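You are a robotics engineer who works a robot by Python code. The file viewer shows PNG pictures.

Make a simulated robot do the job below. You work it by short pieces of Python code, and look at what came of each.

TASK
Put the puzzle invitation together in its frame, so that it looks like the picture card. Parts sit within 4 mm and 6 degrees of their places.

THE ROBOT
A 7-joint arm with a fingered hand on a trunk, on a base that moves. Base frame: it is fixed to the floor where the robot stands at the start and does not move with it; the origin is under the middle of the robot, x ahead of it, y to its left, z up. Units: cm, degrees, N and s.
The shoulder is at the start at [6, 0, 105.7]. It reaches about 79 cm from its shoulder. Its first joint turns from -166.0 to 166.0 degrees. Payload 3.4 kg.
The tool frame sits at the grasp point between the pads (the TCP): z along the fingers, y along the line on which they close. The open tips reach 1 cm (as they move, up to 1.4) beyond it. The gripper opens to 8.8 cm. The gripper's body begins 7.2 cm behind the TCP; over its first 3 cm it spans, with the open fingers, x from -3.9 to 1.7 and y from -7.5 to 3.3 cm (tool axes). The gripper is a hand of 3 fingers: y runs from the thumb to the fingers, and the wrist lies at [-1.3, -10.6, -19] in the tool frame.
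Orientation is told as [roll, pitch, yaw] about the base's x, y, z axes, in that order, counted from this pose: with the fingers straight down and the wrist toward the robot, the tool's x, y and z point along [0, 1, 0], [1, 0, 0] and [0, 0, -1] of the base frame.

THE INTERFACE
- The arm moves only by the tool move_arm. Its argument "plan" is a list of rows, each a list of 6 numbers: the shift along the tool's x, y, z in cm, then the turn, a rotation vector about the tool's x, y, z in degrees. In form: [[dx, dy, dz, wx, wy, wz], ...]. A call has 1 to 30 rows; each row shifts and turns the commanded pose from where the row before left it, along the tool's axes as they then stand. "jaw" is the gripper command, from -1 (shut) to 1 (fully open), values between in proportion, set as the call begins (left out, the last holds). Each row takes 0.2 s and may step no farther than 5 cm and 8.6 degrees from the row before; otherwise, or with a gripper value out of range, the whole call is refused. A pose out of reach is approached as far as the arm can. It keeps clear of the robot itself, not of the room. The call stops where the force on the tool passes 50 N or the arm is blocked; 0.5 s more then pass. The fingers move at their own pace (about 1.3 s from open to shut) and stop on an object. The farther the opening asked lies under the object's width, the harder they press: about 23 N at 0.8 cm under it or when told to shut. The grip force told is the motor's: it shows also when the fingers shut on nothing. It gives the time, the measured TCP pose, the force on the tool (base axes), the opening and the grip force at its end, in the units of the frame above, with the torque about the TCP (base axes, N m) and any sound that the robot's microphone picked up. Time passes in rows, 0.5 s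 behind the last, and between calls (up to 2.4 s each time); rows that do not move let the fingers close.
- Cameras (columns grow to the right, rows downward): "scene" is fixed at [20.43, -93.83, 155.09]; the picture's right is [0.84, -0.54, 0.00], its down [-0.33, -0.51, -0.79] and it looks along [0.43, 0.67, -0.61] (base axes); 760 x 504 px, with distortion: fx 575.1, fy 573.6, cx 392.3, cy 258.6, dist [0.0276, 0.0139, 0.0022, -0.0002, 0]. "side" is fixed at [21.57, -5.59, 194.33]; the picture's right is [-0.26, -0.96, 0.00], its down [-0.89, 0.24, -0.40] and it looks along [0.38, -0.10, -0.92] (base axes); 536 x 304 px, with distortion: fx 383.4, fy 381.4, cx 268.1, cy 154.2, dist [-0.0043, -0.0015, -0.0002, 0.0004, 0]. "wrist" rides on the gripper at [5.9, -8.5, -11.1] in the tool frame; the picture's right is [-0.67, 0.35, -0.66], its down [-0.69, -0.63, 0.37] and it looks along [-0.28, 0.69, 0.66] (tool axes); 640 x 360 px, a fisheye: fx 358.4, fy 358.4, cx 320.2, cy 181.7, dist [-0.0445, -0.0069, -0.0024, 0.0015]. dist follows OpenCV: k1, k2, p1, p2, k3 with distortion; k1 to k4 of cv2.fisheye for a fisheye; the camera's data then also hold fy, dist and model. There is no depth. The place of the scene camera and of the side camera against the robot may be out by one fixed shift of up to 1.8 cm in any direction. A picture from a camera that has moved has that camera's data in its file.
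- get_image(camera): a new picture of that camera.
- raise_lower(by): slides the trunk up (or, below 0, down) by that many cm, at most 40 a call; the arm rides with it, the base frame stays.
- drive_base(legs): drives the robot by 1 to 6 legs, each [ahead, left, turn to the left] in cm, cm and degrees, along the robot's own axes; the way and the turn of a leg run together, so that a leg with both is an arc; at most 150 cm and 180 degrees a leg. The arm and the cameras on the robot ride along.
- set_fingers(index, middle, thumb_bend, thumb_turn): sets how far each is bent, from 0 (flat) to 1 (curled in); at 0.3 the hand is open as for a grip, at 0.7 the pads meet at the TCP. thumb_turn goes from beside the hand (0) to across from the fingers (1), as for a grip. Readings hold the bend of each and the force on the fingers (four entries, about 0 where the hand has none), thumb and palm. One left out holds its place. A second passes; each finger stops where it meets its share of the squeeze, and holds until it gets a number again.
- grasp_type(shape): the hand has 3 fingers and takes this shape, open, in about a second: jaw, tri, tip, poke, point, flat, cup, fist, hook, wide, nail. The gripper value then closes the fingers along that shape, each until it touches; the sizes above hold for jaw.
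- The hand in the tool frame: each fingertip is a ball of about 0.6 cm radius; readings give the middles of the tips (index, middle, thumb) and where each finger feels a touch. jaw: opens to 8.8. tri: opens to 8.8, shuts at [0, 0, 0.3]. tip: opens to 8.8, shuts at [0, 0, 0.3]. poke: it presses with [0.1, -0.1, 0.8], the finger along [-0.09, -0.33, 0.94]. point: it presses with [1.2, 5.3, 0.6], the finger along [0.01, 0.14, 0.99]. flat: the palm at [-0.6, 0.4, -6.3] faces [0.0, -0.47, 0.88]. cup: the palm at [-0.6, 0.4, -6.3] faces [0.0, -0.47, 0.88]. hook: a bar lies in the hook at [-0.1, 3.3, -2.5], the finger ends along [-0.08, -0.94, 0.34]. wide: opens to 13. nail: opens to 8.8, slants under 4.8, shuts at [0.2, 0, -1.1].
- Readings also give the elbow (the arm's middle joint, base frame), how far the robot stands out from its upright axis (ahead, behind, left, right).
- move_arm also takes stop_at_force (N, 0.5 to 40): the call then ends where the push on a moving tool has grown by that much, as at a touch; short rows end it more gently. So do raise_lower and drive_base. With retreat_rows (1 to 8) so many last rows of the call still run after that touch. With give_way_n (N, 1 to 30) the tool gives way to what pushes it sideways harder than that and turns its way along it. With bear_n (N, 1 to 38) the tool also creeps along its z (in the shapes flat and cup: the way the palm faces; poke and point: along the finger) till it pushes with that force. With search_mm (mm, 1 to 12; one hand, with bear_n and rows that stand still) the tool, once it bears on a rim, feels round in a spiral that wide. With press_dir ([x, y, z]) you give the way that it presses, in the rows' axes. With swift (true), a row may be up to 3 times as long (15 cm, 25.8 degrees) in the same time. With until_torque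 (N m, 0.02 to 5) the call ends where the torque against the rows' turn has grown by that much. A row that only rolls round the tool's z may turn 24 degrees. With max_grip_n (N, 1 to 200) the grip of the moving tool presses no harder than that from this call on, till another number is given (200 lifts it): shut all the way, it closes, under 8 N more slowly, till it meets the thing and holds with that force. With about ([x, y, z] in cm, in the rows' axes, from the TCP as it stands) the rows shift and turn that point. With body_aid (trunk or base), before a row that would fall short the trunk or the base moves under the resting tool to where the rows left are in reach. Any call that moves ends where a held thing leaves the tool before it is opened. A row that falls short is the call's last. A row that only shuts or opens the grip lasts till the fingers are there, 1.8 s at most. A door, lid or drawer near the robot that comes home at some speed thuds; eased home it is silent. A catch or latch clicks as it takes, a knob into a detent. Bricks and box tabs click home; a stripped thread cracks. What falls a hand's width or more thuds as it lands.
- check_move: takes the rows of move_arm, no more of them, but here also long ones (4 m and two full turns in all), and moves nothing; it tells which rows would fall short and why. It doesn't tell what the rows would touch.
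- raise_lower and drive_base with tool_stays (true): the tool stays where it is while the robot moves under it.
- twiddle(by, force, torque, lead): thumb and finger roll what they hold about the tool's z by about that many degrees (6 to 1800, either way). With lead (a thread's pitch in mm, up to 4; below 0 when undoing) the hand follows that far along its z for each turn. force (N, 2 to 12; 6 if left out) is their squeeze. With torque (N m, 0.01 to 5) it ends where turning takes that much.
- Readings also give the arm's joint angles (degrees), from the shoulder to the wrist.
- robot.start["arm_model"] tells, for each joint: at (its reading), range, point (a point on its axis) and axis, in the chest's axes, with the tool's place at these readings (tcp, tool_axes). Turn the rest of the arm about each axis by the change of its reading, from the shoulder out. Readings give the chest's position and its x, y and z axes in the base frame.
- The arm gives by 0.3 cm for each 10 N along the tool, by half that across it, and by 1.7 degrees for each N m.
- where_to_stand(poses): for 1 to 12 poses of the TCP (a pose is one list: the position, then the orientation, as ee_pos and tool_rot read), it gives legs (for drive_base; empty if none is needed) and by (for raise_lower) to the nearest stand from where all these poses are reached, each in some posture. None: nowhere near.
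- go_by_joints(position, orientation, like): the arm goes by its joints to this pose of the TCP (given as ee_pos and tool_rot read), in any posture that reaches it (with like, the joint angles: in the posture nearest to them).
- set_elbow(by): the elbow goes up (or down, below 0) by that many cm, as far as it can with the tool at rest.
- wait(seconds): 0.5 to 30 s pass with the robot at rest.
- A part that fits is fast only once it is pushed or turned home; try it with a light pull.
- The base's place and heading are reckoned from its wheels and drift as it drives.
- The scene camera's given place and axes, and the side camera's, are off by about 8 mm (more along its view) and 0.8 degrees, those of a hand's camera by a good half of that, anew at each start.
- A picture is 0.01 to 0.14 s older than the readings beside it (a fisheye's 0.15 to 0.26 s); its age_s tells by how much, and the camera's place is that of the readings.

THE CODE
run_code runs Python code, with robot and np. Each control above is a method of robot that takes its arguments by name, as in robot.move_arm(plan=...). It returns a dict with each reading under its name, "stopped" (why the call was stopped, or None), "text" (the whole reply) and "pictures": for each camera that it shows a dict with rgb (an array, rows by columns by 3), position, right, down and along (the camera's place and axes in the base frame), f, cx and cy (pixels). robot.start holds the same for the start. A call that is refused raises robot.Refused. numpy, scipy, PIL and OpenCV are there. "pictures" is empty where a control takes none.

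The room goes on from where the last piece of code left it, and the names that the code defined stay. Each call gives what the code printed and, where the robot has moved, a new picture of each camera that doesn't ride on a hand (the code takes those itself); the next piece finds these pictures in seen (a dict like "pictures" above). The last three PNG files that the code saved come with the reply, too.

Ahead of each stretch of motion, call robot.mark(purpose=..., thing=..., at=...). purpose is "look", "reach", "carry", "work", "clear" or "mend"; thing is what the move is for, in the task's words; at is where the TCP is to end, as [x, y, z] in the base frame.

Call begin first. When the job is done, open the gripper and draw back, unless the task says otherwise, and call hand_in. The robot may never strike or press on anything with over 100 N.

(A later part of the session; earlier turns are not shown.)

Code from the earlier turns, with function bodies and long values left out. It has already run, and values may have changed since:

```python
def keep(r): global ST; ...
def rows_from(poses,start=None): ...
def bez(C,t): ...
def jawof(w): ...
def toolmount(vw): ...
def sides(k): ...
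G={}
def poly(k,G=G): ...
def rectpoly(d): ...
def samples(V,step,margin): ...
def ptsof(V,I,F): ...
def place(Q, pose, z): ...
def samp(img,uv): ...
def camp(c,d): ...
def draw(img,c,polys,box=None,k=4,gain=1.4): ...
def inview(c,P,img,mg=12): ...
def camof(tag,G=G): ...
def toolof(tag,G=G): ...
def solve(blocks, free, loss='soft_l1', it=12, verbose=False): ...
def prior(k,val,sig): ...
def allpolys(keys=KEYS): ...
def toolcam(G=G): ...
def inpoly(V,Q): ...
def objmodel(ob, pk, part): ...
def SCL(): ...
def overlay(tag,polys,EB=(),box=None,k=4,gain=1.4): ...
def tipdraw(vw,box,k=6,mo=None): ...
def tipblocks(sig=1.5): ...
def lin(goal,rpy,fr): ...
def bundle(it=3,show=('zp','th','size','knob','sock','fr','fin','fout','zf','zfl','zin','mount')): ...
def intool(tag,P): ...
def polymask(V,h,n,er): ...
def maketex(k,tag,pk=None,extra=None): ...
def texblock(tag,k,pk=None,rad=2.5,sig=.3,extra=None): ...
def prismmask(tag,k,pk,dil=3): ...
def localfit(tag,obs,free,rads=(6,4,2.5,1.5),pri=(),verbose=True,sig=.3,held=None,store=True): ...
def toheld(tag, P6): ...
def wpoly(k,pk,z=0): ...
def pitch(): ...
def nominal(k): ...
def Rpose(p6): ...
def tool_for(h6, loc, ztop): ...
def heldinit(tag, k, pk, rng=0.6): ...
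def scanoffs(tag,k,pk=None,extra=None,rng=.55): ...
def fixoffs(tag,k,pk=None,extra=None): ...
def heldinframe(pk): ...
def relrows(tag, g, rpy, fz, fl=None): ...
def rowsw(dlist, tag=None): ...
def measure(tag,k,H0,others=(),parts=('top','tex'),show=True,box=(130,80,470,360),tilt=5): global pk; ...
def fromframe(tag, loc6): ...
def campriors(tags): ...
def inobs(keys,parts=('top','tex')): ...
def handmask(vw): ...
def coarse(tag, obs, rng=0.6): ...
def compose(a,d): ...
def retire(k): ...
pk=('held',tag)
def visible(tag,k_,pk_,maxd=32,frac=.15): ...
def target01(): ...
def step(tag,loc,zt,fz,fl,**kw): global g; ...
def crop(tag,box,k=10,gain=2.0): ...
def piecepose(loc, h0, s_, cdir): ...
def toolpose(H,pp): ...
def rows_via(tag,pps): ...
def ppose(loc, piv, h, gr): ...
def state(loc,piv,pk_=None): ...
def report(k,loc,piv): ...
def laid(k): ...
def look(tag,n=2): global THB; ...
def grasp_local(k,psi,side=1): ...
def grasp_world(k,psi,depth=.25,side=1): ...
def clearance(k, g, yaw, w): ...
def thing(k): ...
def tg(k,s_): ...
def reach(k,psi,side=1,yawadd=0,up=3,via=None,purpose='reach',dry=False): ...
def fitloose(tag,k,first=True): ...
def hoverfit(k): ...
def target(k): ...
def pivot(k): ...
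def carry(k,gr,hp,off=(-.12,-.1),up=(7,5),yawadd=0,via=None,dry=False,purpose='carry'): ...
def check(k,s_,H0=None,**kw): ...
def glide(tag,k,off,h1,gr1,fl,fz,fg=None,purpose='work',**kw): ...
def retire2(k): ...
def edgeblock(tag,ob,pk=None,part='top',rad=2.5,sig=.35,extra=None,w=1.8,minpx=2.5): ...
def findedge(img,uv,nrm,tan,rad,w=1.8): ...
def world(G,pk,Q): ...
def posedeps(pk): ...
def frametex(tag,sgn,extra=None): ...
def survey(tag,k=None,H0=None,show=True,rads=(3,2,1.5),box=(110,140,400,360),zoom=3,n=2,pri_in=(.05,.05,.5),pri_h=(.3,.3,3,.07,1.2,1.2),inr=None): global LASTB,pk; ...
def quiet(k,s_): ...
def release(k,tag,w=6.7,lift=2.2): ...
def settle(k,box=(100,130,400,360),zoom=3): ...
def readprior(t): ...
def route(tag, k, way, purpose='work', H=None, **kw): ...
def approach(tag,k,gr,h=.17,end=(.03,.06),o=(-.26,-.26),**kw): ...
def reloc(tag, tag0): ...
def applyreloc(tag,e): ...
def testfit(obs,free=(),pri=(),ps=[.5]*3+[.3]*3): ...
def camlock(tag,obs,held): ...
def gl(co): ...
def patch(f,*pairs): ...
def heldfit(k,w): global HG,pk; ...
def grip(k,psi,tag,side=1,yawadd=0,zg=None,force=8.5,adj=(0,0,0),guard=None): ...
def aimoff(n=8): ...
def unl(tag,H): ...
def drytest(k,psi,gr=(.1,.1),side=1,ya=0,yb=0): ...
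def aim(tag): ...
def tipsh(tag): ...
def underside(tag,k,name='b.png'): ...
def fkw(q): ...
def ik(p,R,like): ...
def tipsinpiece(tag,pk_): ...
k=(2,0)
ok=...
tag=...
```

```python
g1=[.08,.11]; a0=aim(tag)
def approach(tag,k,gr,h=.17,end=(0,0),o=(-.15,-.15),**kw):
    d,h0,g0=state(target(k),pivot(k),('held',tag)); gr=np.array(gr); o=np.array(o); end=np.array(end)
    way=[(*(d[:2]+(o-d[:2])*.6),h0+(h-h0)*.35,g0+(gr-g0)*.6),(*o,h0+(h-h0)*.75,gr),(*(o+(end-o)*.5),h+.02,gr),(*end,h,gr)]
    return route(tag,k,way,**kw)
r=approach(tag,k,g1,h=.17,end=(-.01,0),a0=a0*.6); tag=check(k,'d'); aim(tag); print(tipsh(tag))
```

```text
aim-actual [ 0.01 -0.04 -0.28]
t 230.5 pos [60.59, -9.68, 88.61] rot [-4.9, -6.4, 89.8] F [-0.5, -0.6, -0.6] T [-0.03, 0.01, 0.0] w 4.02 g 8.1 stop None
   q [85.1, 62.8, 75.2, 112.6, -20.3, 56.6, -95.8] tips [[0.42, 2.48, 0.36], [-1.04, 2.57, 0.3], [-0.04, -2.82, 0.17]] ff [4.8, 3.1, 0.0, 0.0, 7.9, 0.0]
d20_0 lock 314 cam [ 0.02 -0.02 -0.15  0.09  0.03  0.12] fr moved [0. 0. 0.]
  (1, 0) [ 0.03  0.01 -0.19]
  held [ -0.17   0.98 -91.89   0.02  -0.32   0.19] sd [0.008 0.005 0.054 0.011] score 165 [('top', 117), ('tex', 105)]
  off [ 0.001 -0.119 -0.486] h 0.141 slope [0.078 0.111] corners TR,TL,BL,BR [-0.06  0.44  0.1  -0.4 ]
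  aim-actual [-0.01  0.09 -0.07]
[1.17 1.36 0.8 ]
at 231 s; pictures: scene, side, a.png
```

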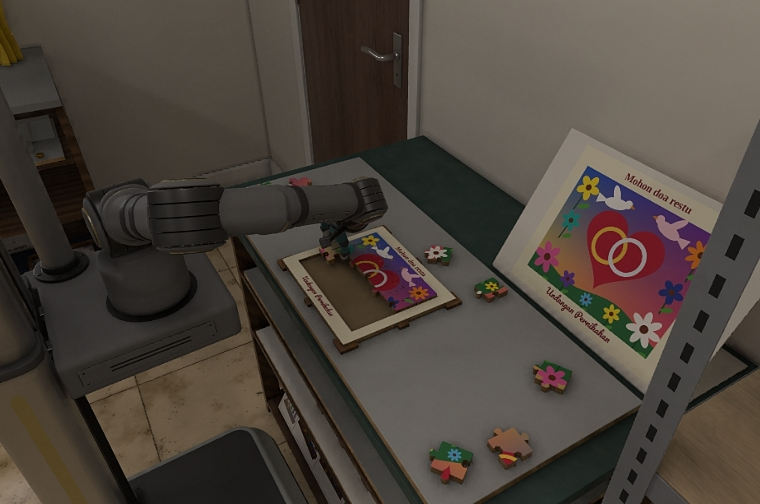

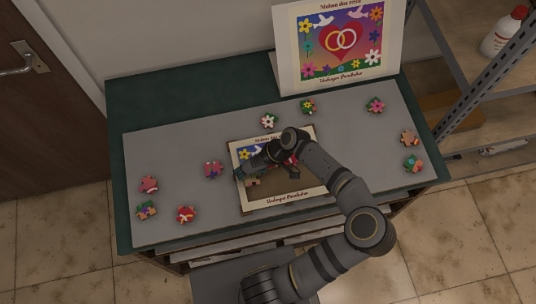

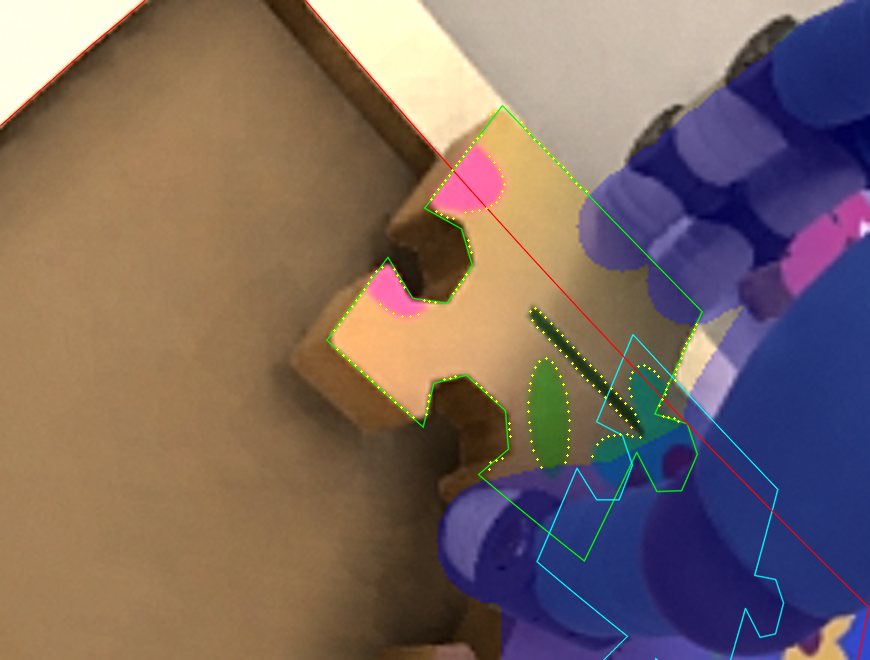

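```python
r=route(tag,k,[(-.01,-.05,.13,g1),(-.02,-.02,.1,g1)]); tag=check(k,'e'); aim(tag)
```

```text
t 231.6 pos [60.67, -9.53, 88.48] rot [-5.0, -6.5, 90.3] F [0.3, 0.4, -0.2] T [0.0, -0.03, 0.0] w 4.02 g 8.4 stop None
   q [84.7, 62.9, 75.2, 112.4, -20.4, 56.8, -96.0] tips [[0.42, 2.48, 0.36], [-1.04, 2.57, 0.3], [-0.04, -2.82, 0.17]] ff [4.8, 3.2, 0.1, 0.1, 7.9, 0.0]
e20_0 lock 311 cam [-0.04  0.05 -0.04  0.07  0.03  0.07] fr moved [0. 0. 0.]
  (1, 0) [ 0.03  0.01 -0.19]
  held [ -0.18   0.98 -91.9    0.02  -0.29   0.2 ] sd [0.008 0.005 0.054 0.011] score 165 [('top', 119), ('tex', 104)]
  off [ 0.043  0.031 -0.022] h 0.122 slope [0.079 0.111] corners TR,TL,BL,BR [-0.08  0.42  0.08 -0.43]
  aim-actual [-0.07  0.05 -0.09]
at 232 s; pictures: scene, side, a.png
```

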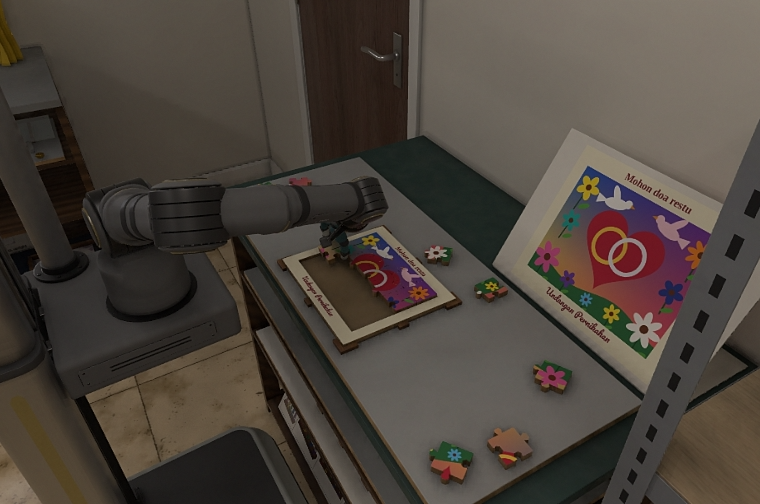

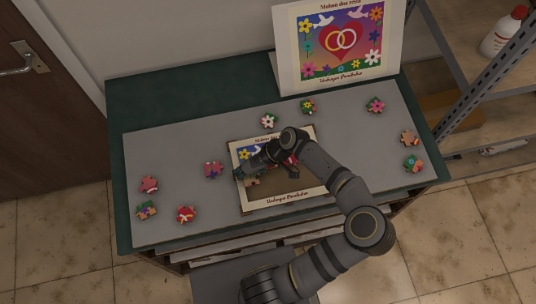

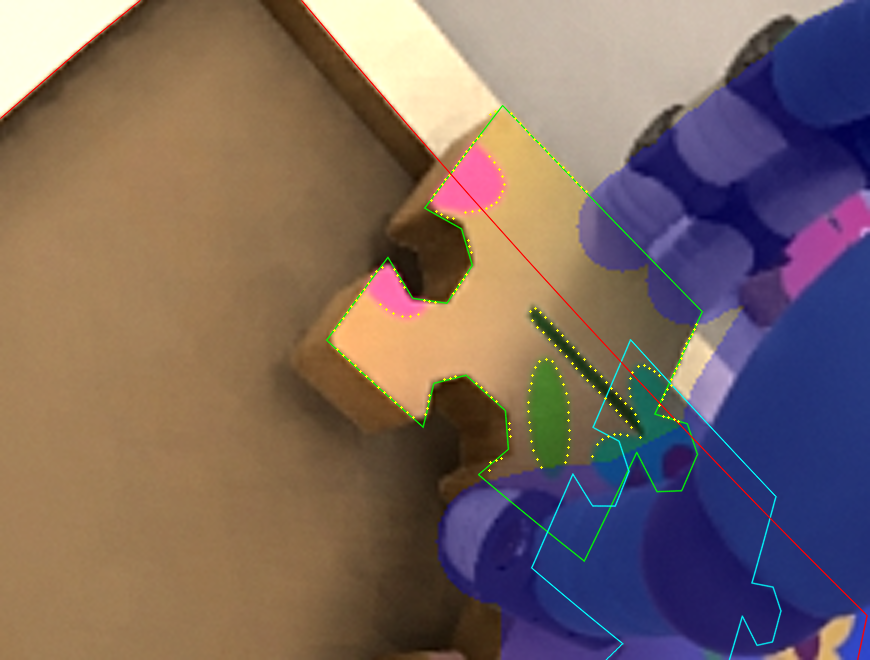

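```python
r=route(tag,k,[(.01,-.02,.07,g1),(.0,-.04,-.05,g1),(.0,-.04,-.18,(.07,.08)),(.0,-.04,-.33,(.05,.05))],stop_at_force=3); tag=check(k,'f'); aim(tag); print(tipsh(tag))
```

```text
t 233.9 pos [60.63, -9.42, 87.74] rot [-3.2, -2.7, 89.8] F [0.2, -0.5, 0.7] T [0.04, 0.04, -0.01] w 4.02 g 8.2 stop None
   q [82.0, 60.3, 73.6, 112.5, -21.7, 55.6, -93.1] tips [[0.42, 2.48, 0.36], [-1.04, 2.57, 0.3], [-0.04, -2.82, 0.17]] ff [4.3, 3.1, 0.1, 0.0, 8.0, 0.1]
f20_0 lock 329 cam [ 0.02 -0.    0.08  0.12  0.03  0.1 ] fr moved [0. 0. 0.]
  
  held [ -0.19   0.98 -91.78   0.04  -0.38   0.18] sd [0.008 0.005 0.055 0.011] score 163 [('top', 118), ('tex', 105)]
  off [ 0.037 -0.037 -0.018] h -0.432 slope [0.051 0.044] corners TR,TL,BL,BR [-0.52 -0.32 -0.54 -0.74]
  aim-actual [-0.11  0.03  0.02]
[0.42 0.57 0.38]
at 234 s; pictures: scene, side, a.png
```

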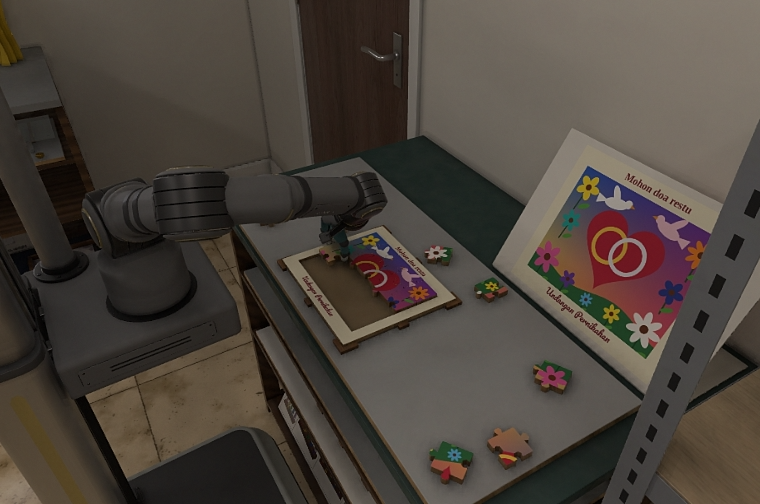

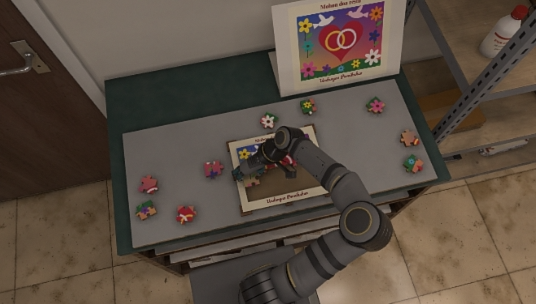

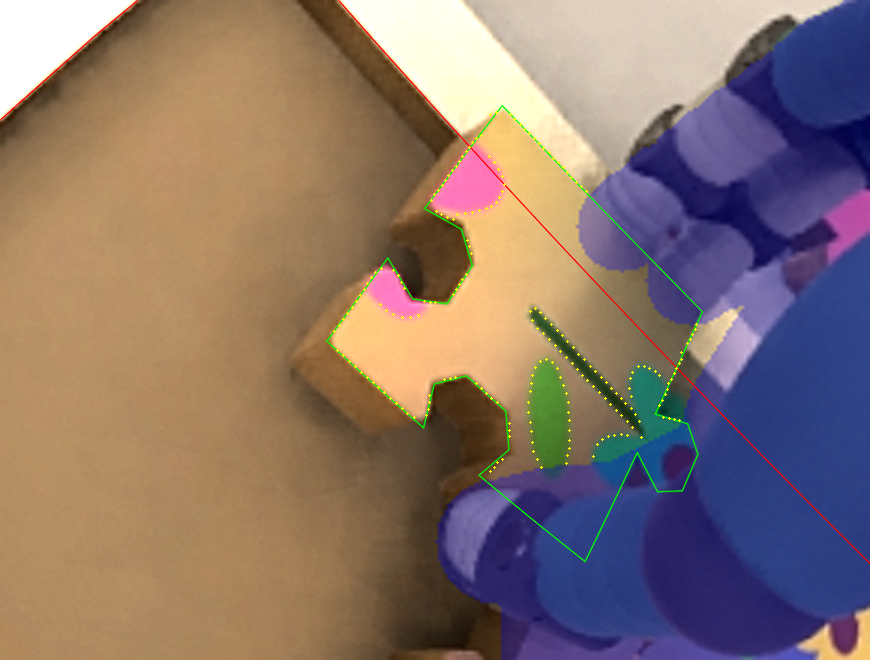

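```python
tag=release(k,tag,w=5.3)
print(sides((2,1)))
drytest((2,1),0); drytest((2,1),-90,ya=-360); drytest((2,1),-90);  print(G[2,1],grasp_world((2,1),0),grasp_world((2,1),-90))
```

```text
t 236.6 pos [60.52, -9.48, 90.1] rot [-0.3, -0.2, 89.6] F [-0.6, 0.2, 0.5] T [0.02, -0.01, 0.01] w 5.17 g 0.1 stop None
   q [80.7, 56.2, 75.6, 110.8, -20.0, 59.9, -89.3] tips [[0.43, 3.14, 0.33], [-0.98, 3.19, 0.33], [-0.09, -3.46, 0.22]] ff [0.0, 0.1, 0.1, 0.0, 0.0, 0.1]
r20_0 lock 403 cam [ 0.06  0.02 -0.06  0.04  0.11  0.16] fr moved [0. 0. 0.]
  (1, 0) [ 0.08  0.02 -0.31]*
  held [ -0.16   0.89 -91.62  -2.88   0.02   0.89] sd [0.008 0.005 0.071 0.015] score 186 [('top', 140), ('tex', 110)]
  top corners over laid level [-0.03 -0.02  0.04  0.02] off nominal [0.02 0.01 0.11]
  LAID
r20_0 lock 581 cam [ 0.06  0.03 -0.06 -0.09  0.09  0.17] fr moved [0. 0. 0.]
  (1, 0) [ 0.08  0.03 -0.32]  (2, 0) [ 0.02  0.02 -0.15]
[('T', (1, 0), (0, 1), -1, ('h', 1, 1)), ('L', (0, 1), (-1, 0), 1, ('v', 2, 0)), ('B', (-1, 0), (0, -1), 1, ('h', 2, 1)), ('R', (0, -1), (1, 0), -1, ('v', 2, 1))]
(2, 1) 0 yaws 90 -92 0 room [7.11 6.11 5.27] every row is in reach
(2, 1) -90 yaws 90 -182 -91 room [1.74 0.81 8.04] would fall short: row 7, 8, 9, 10, 11, 12 (row 7: the arm is stretched; short by 1.5 cm and 8.0 degrees; another posture of the arm reaches the last pose; with body_aid the robot looks for a place from which the rows are in reach)
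(2, 1) -90 yaws 90 178 -91 room [1.74 0.81 8.04] would fall short: row 5, 6, 7, 8, 9, 10, 11, 12, 13 (row 5: joint 6, 7 at its end (1 is at the shoulder); short by 5.0 cm and 9.0 degrees; another posture of the arm reaches the last pose; with body_aid the robot looks for a place from which the rows are in reach)
[ 60.0690736  -61.03763941 -93.56011654] (array([ 60.19498125, -60.76994114,  86.62210106]), np.float64(-92.12148860504391), np.float64(5.296268704380583)) (array([ 60.34711869, -60.99724182,  86.62210106]), np.float64(177.58078673971409), np.float64(5.487631115513343))
at 237 s; pictures: scene, side, a.png
```

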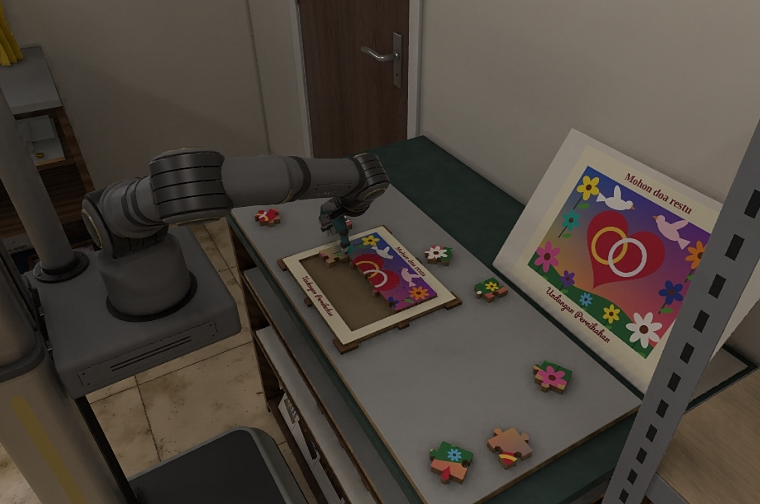

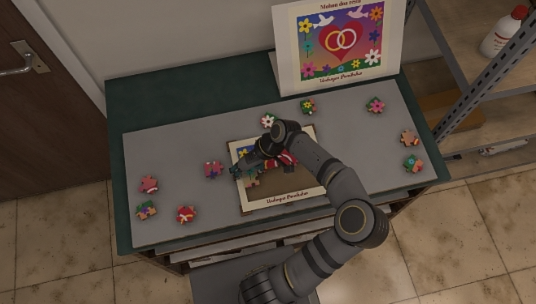

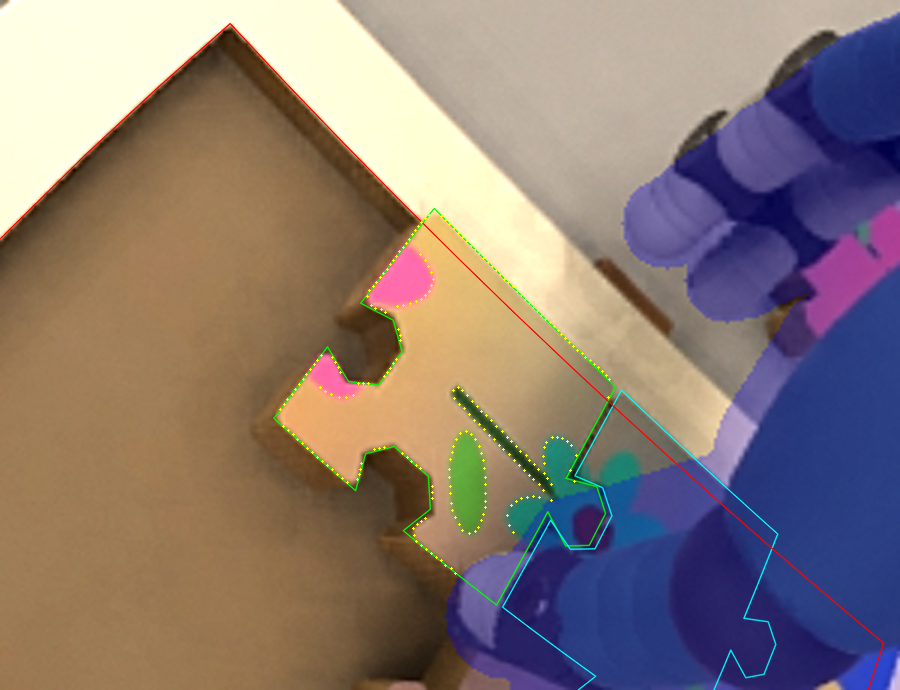

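```python
k=(2,1)
ok=reach(k,0,up=4); print(ST['elbow'])
if ok: tag=hoverfit(k)
```

```text
to [ 60.19 -60.77  89.22] -92.1 rows 27 room [7.11 6.11 5.27]
t 242.1 pos [60.7, -60.64, 89.06] rot [-0.2, -0.2, -91.6] F [1.1, 0.4, -0.6] T [-0.01, 0.02, 0.0] w 6.52 g 0.1 stop None
   q [47.1, 64.1, -14.2, 44.6, -15.8, 44.3, 49.9] tips [[0.48, 3.84, 0.29], [-0.94, 3.89, 0.28], [-0.05, -3.95, 0.2]] ff [0.0, 0.0, 0.1, 0.1, 0.0, 0.0]
[42.71, -24.43, 114.32]
coarse [ 3.99 -0.    0.05]
offsets {('h', 1, 1): (0.02, 0.03, 2.39), ('v', 2, 0): (-0.17, -0.13, 3.57)}
rms 0.6670186766367433 n 174 it 2
cam [-0.01  0.01 -0.01 -0.01 -0.06 -0.  ] piece [ 60.09 -61.06 -93.42] with [(2, 1)]
tex 33
at 242 s; pictures: scene, side, a.png
```

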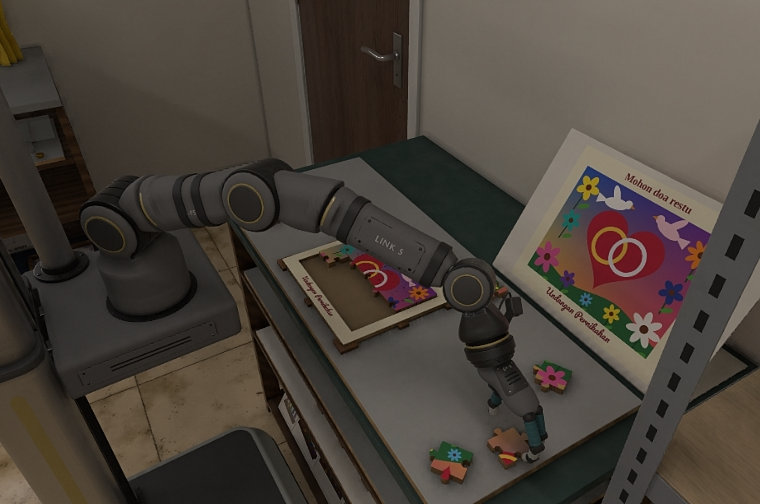

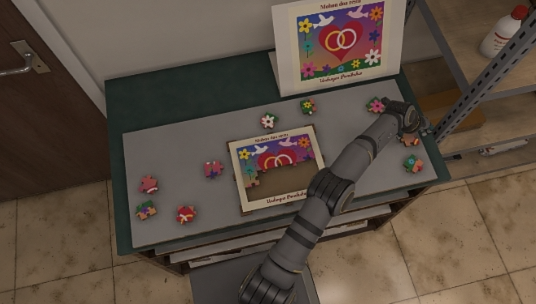

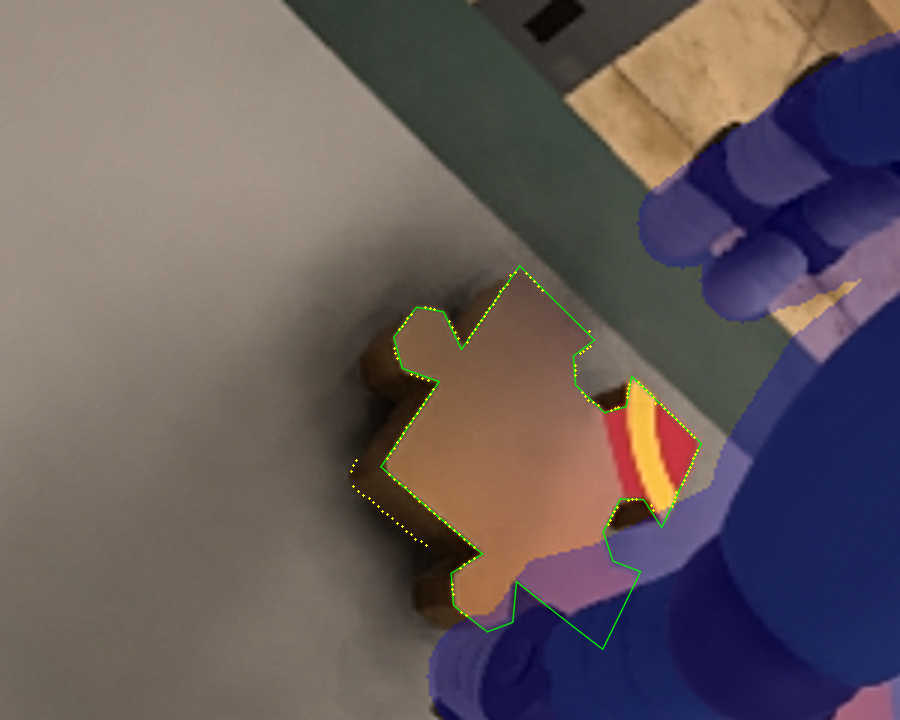

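```python
ok=grip(k,0,tag); print(ok,tipsinpiece(pk[1],pk))
for gr_ in[(.12,.12),(.1,.02),(.12,-.0),(.06,.06)]:
    p_,R_=toolpose(HG,ppose(target(k),pivot(k),.2,gr_))
    for like in([10,10,-15,130,-60,-25,40],[0,12,-30,130,0,-20,0],[30,12,5,130,-60,-25,40]):
        print(gr_,np.round(ik(p_,R_,np.array(like,float))))
```

```text
t 243.6 pos [60.06, -60.87, 86.82] rot [-0.2, 0.0, -92.1] F [0.5, 0.0, -0.1] T [-0.05, 0.01, -0.04] w 6.52 g 0.0 stop None
   q [47.2, 66.0, -14.9, 45.6, -15.8, 41.8, 51.3] tips [[0.48, 3.84, 0.29], [-0.94, 3.89, 0.28], [-0.05, -3.95, 0.2]] ff [0.0, 0.0, 0.1, 0.0, 0.0, 0.0]
to go [ 0.044 -0.064  0.12 ]
t 245.1 pos [60.04, -60.87, 86.55] rot [-0.2, 0.0, -92.1] F [0.1, -0.7, -0.1] T [0.0, 0.01, 0.01] w 4.76 g 8.5 stop None
   q [47.1, 66.0, -15.0, 45.7, -15.9, 41.6, 51.5] tips [[0.48, 2.85, 0.32], [-0.9, 2.97, 0.34], [-0.03, -3.23, 0.24]] ff [5.5, 2.4, 0.0, 0.1, 8.1, 0.0]
held [ 0.36 -0.06 -0.82 -0.02 -0.11  0.1 ] depth [0.3  0.32 0.22] score 111
True [[ 2.48  0.58 -0.29]
 [ 2.62 -0.8  -0.31]
 [-3.59 -0.02 -0.22]]
(0.12, 0.12) [ 13.   5. -17. 148. -68. -28.  48.]
(0.12, 0.12) [  3.   5. -28. 148. -68. -29.  49.]
(0.12, 0.12) [ 33.   5.   3. 148. -68. -27.  47.]
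(0.1, 0.02) [ 10.   2. -15. 149. -59. -21.  40.]
(0.1, 0.02) [ -0.   2. -26. 149. -59. -21.  40.]
(0.1, 0.02) [ 30.   2.   5. 149. -59. -20.  39.]
(0.12, -0.0) [ 10.   1. -15. 150. -53. -21.  33.]
(0.12, -0.0) [ -1.   1. -26. 150. -53. -21.  34.]
(0.12, -0.0) [ 30.   1.   5. 150. -53. -21.  33.]
(0.06, 0.06) [ 11.   3. -16. 147. -72. -21.  53.]
(0.06, 0.06) [  0.   3. -27. 147. -72. -21.  53.]
(0.06, 0.06) [ 31.   3.   4. 147. -71. -20.  52.]
at 245 s; pictures: scene, side, a.png
```

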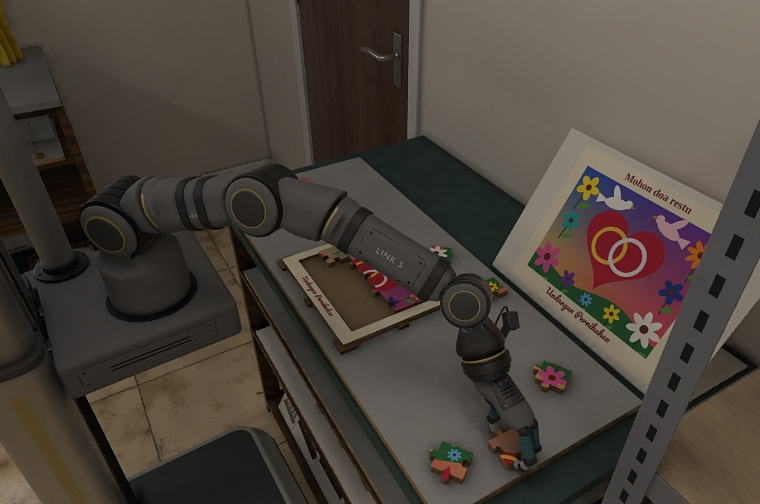

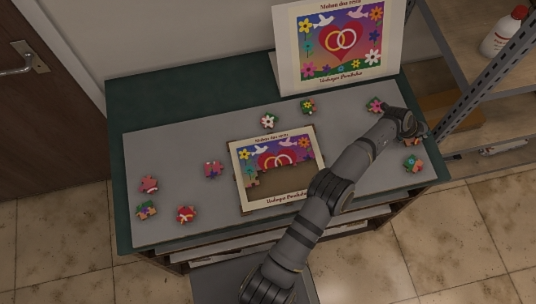

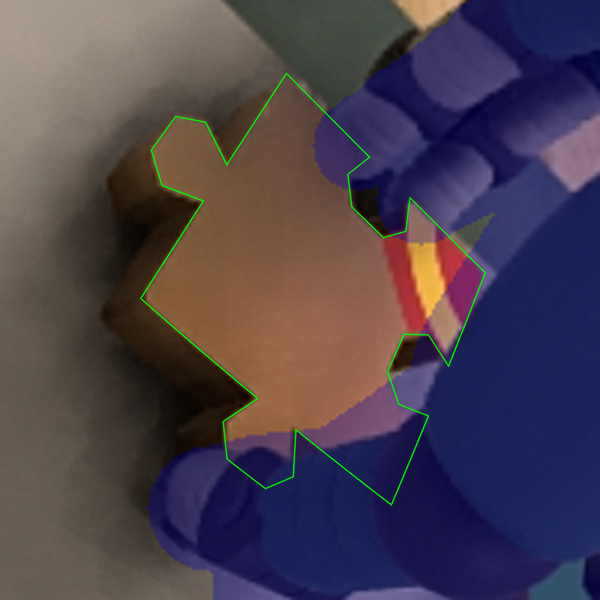

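```python
g1=[.05,.1]
ok=carry(k,g1,.9,off=(-.2,-.25),up=(7,5))
if ok: tag=check(k,'c',H0=HG,box=(0,0,640,360),zoom=2); HU=G[pk].copy(); aim(tag); print(target(k)-nominal(k),tipsh(tag),ST['chest position'])
```

```text
to [ 58.91 -14.38  89.01] [ 5.8 -3.  -1.3] rows 17 8.27
t 248.6 pos [58.78, -14.42, 89.13] rot [5.7, -3.1, -1.3] F [0.3, 0.9, 0.1] T [0.0, 0.0, 0.03] w 4.75 g 8.5 stop None
   q [113.5, 25.2, 86.4, 145.7, -1.7, -0.2, -30.4] tips [[0.48, 2.85, 0.32], [-0.9, 2.86, 0.3], [-0.03, -3.23, 0.24]] ff [5.5, 2.7, 0.0, 0.0, 8.1, 0.0]
c21_0 lock 901 cam [ 0.03 -0.03 -0.06  0.01 -0.12  0.07] fr moved [-0.004  0.003  0.01 ]
  (0, 0) [ 0.01  0.05 -0.1 ]  (0, 1) [ 0.02  0.1  -0.39]  (1, 0) [ 0.04  0.04 -0.23]  (1, 1) [ 0.05  0.07 -0.  ]  (2, 0) [ 0.    0.04 -0.31]
  held [ 0.31 -0.02 -0.67  0.   -0.14  0.03] sd [0.011 0.006 0.089 0.014] score 107 [('top', 97), ('tex', 26), ('bot', 18)]
  off [-0.349 -0.278  0.115] h 1.01 slope [0.055 0.098] corners TR,TL,BL,BR [0.69 1.14 0.9  0.46]
  aim-actual [0.15 0.14 0.28]
[ 0.01832425  0.05842919 -0.07909083] [1.85 1.73 1.54] [20.35, -5.7, 105.86]
at 249 s; pictures: scene, side, a.png
```

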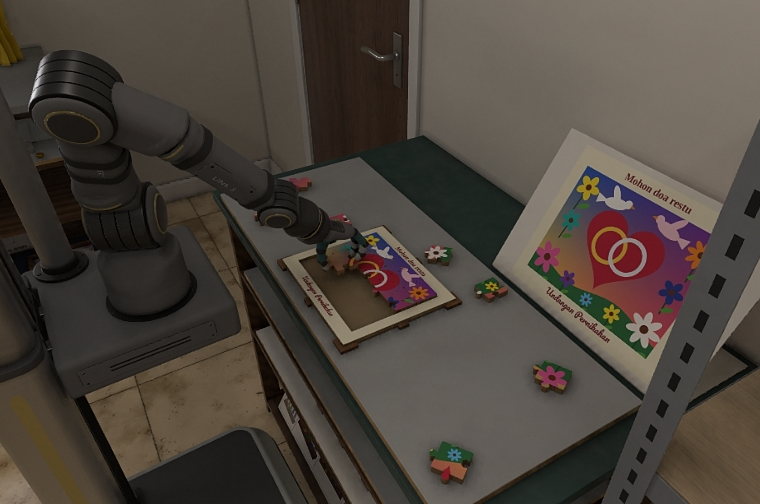

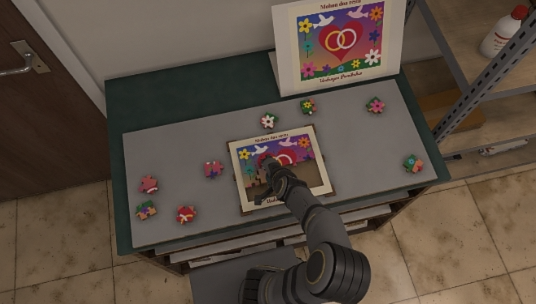

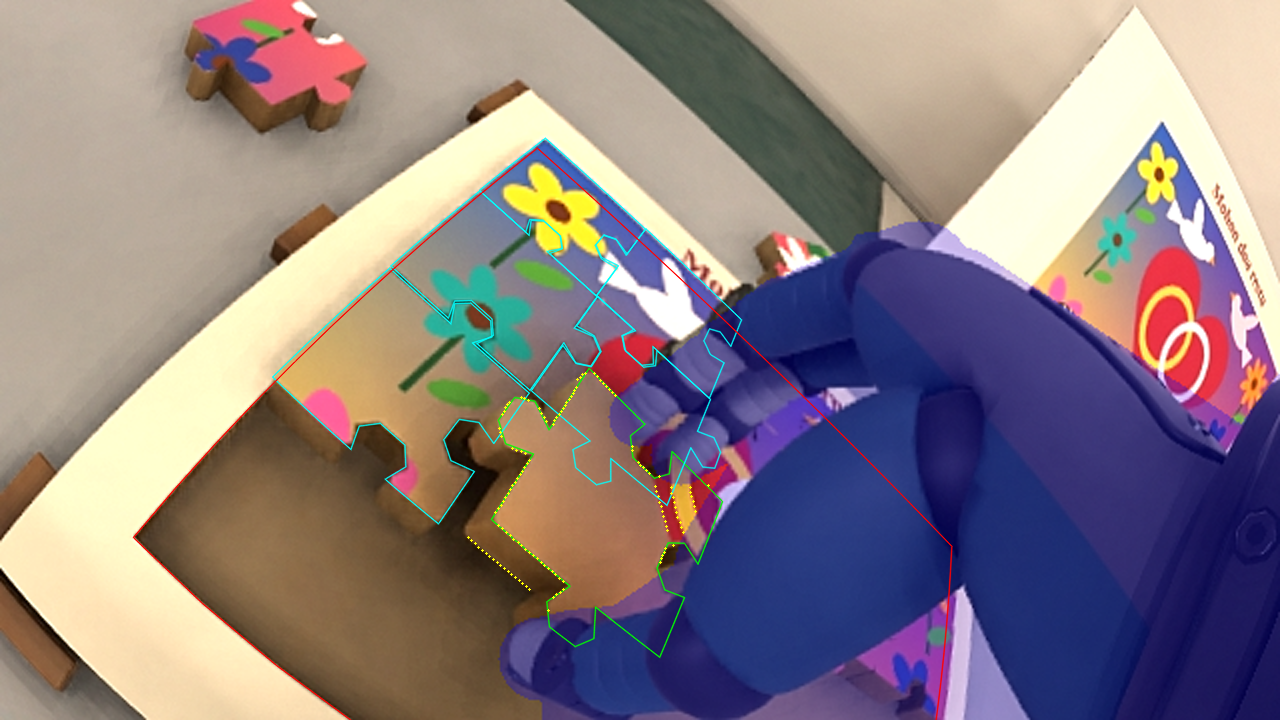

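```python
g1=[.06,.045]; a0=aim(tag)
r=approach(tag,k,g1,h=.19,end=(0,0),a0=a0*.6); tag=check(k,'d'); aim(tag); print(tipsh(tag)); underside(tag,k)
```

```text
aim-actual [0.15 0.14 0.28]
t 250.1 pos [59.03, -14.07, 88.57] rot [3.1, -3.4, -1.6] F [-0.3, -0.7, 0.4] T [-0.03, 0.02, 0.0] w 4.75 g 8.2 stop None
   q [109.0, 21.8, 84.1, 146.7, -0.6, -4.1, -29.4] tips [[0.48, 2.85, 0.32], [-0.9, 2.86, 0.3], [-0.03, -3.23, 0.24]] ff [5.5, 2.6, 0.0, 0.0, 8.2, 0.0]
d21_0 lock 920 cam [ 0.09 -0.02 -0.05  0.08 -0.17  0.05] fr moved [-0.001 -0.     0.001]
  (0, 0) [-0.    0.05 -0.17]  (0, 1) [-0.    0.11 -0.35]  (1, 0) [ 0.04  0.05 -0.25]  (1, 1) [0.05 0.07 0.03]  (2, 0) [-0.01  0.04 -0.32]
  held [ 0.3  -0.01 -0.73  0.01 -0.18  0.18] sd [0.012 0.006 0.088 0.015] score 101 [('top', 97), ('tex', 26), ('bot', 12)]
  off [-0.042 -0.007 -0.268] h 0.309 slope [0.059 0.053] corners TR,TL,BL,BR [ 0.22  0.46  0.21 -0.03]
  aim-actual [0.08 0.07 0.03]
[1.25 1.2  0.93]
at 250 s; pictures: scene, side, a.png, b.png
```

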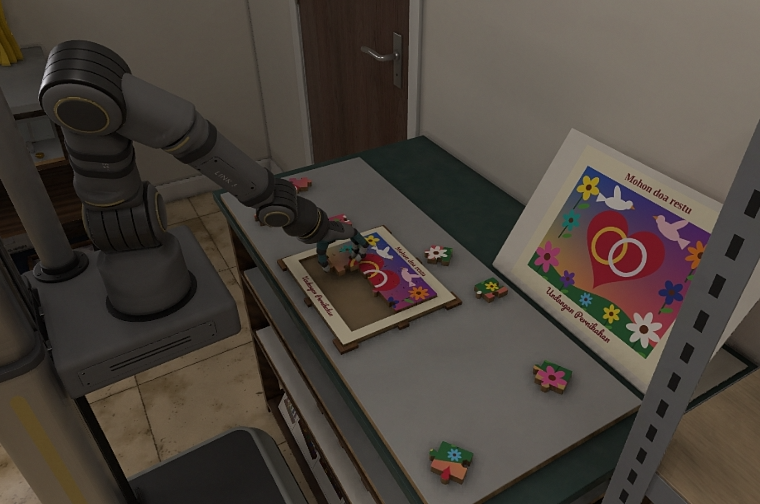

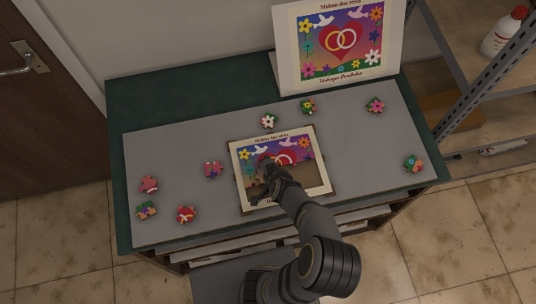

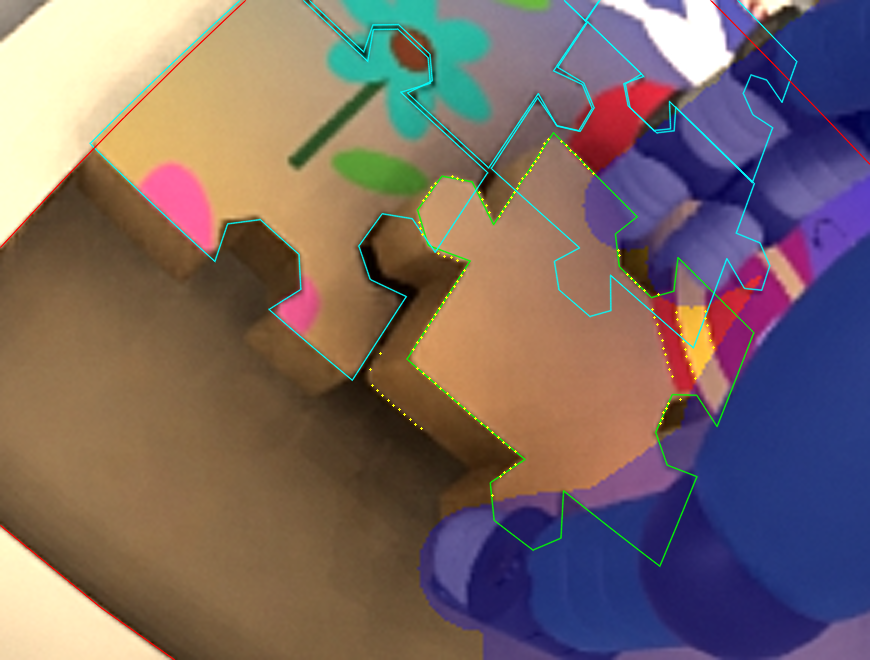

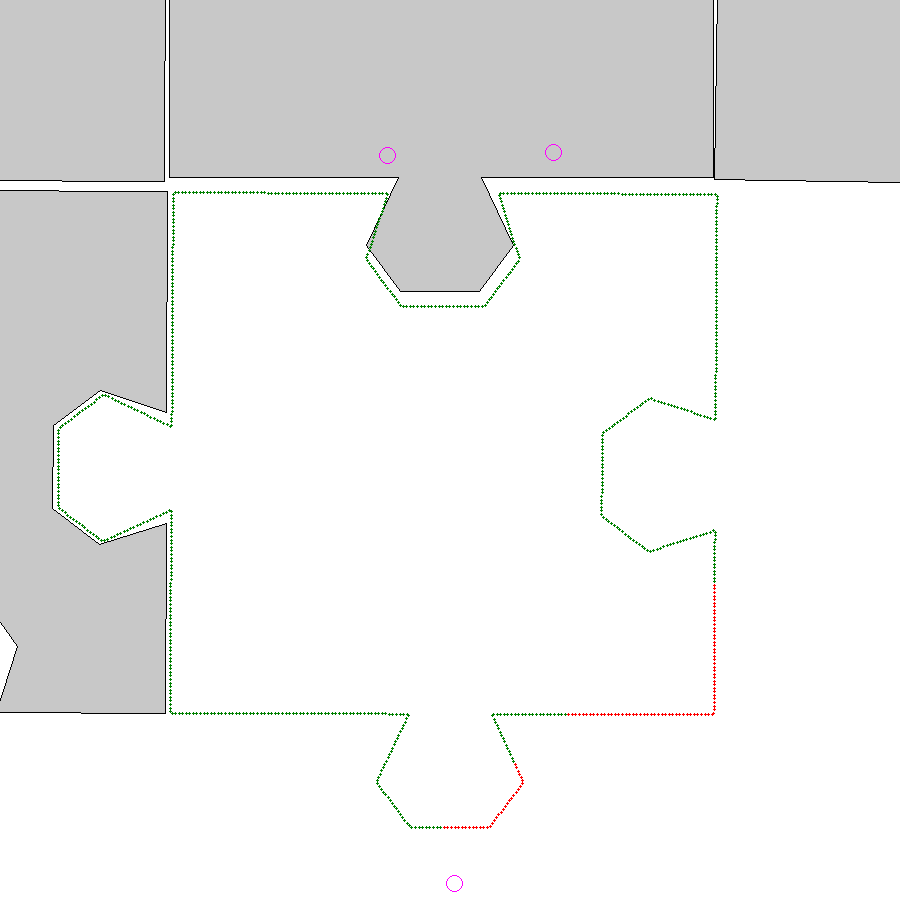

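```python
r=route(tag,k,[(-.02,0,.17,(.06,.04)),(-.01,0,.03,(.06,.03)),(-.01,0,-.1,(.06,.02)),(-.01,0,-.2,(.06,.015))],stop_at_force=3); tag=check(k,'f'); aim(tag); print(tipsh(tag)); underside(tag,k)
```

```text
t 251.9 pos [59.23, -14.09, 88.17] rot [0.7, -3.2, -1.0] F [-1.0, -0.4, 0.1] T [0.0, -0.02, -0.04] w 4.72 g 7.6 stop None
   q [104.2, 19.5, 80.7, 146.8, 0.0, -6.1, -29.3] tips [[0.64, 2.86, 0.29], [-0.9, 2.86, 0.3], [-0.03, -3.23, 0.24]] ff [5.5, 2.1, 0.1, 0.0, 8.6, 0.1]
f21_0 lock 806 cam [ 0.04 -0.01 -0.08  0.25 -0.19  0.05] fr moved [ 0.002  0.    -0.003]
  (0, 0) [-0.01  0.06 -0.13]  (0, 1) [ 0.    0.12 -0.21]  (1, 0) [ 0.03  0.05 -0.27]  (1, 1) [ 0.07  0.07 -0.14]  (2, 0) [0.05 0.03 0.37]*
  held [ 0.28 -0.   -0.43  0.01 -1.11  0.05] sd [0.012 0.006 0.085 0.015] score 92 [('top', 99), ('tex', 25)]
  off [ 0.023 -0.025  0.484] h -0.312 slope [ 0.058 -0.002] corners TR,TL,BL,BR [-0.14 -0.14 -0.4  -0.39]
  aim-actual [-0.07  0.06  0.09]
[0.78 0.74 0.46]
at 252 s; pictures: scene, side, a.png, b.png
```

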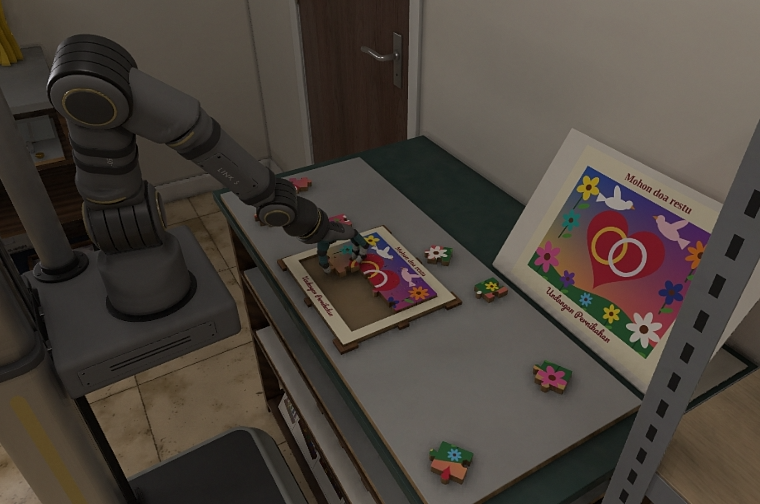

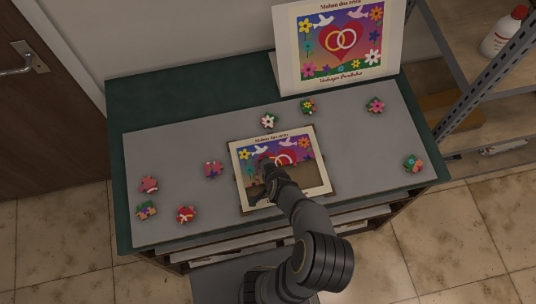

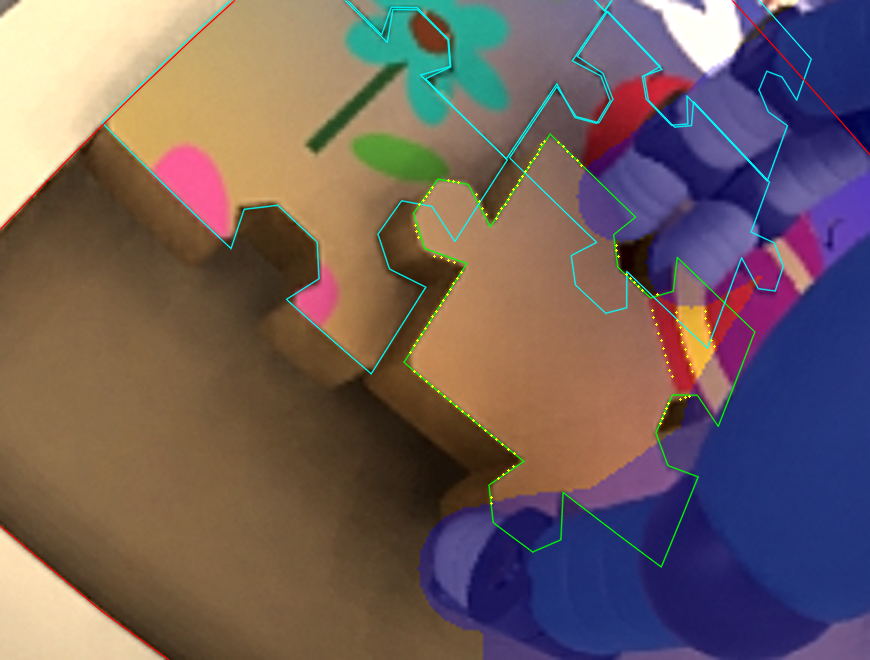

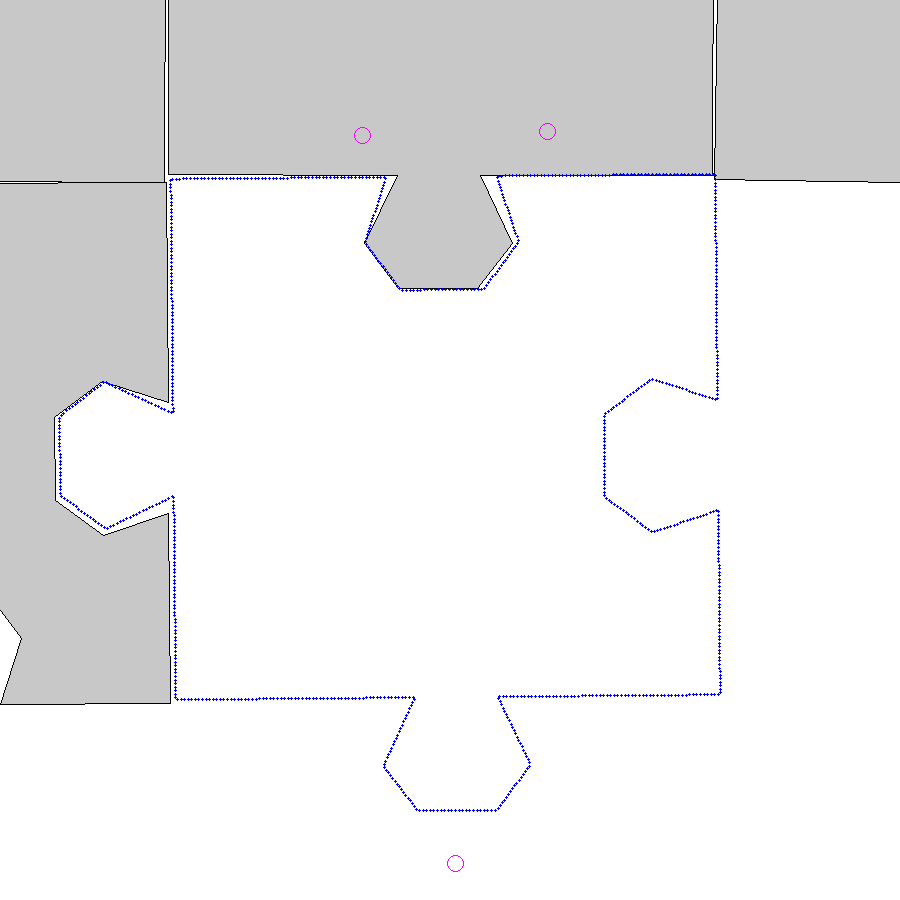

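```python
tag=release(k,tag)
print(sides((2,2)))
drytest((2,2),-90); drytest((2,2),180,yb=-360); print(G[2,2],grasp_world((2,2),-90),grasp_world((2,2),180))
```

```text
t 254.6 pos [59.3, -14.07, 90.27] rot [-0.4, -0.1, -1.0] F [1.2, -0.1, -0.5] T [-0.01, 0.01, -0.03] w 6.66 g 0.0 stop None
   q [117.8, 14.0, 97.1, 144.4, 2.3, 2.7, -26.5] tips [[0.59, 3.88, 0.34], [-0.92, 3.83, 0.32], [0.06, -4.09, 0.25]] ff [0.0, 0.1, 0.0, 0.0, 0.0, 0.0]
r21_0 lock 988 cam [ 0.    0.05 -0.06  0.16 -0.24 -0.03] fr moved [-0.002 -0.     0.003]
  (0, 0) [ 0.01  0.06 -0.19]  (0, 1) [ 0.01  0.11 -0.62]  (1, 0) [ 0.03  0.06 -0.34]  (1, 1) [ 0.08  0.08 -0.4 ]  (1, 2) [-0.    0.1  -0.48]  (2, 0) [0.04 0.03 0.3 ]
  held [ 0.3  -0.1  -0.96 -3.19 -0.14 -0.12] sd [0.018 0.016 0.09  0.034] score 87 [('top', 88), ('tex', 33)]
  top corners over laid level [-0.09 -0.11 -0.15 -0.12] off nominal [ 0.14  0.04 -0.02]
[('T', (1, 0), (0, 1), 1, ('h', 1, 2)), ('L', (0, 1), (-1, 0), 1, ('v', 2, 1)), ('B', (-1, 0), (0, -1), -1, ('h', 2, 2)), ('R', (0, -1), (1, 0), -1, ('v', 2, 2))]
(2, 2) -90 yaws -1 74 -89 room [ 4.13  4.08 10.66] would fall short: row 3, 4, 12, 13, 14, 15, 16, 17, 18, 19 (row 3: joint 4 at its end (1 is at the shoulder); short by 2.4 cm and 7.0 degrees; another posture of the arm reaches the last pose; with body_aid the robot looks for a place from which the rows are in reach)
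(2, 2) 180 yaws -1 -19 -182 room [8.04 8.28 8.55] would fall short: row 1, 2, 3, 4, 5, 6, 7, 8, 9, 10, 11, 12, 13 (row 1: joint 4 at its end (1 is at the shoulder); short by 1.2 cm and 1.0 degrees; another posture of the arm reaches the last pose; with body_aid the robot looks for a place from which the rows are in reach)
[ 54.68478206  11.26659146 160.99412551] (array([54.47853504, 11.0467757 , 86.62210106]), np.float64(74.07431046786684), np.float64(5.487631115513343)) (array([54.4948544 , 11.55961091, 86.62210106]), np.float64(-19.25709317469), np.float64(5.296268704380584))
at 255 s; pictures: scene, side, a.png
```

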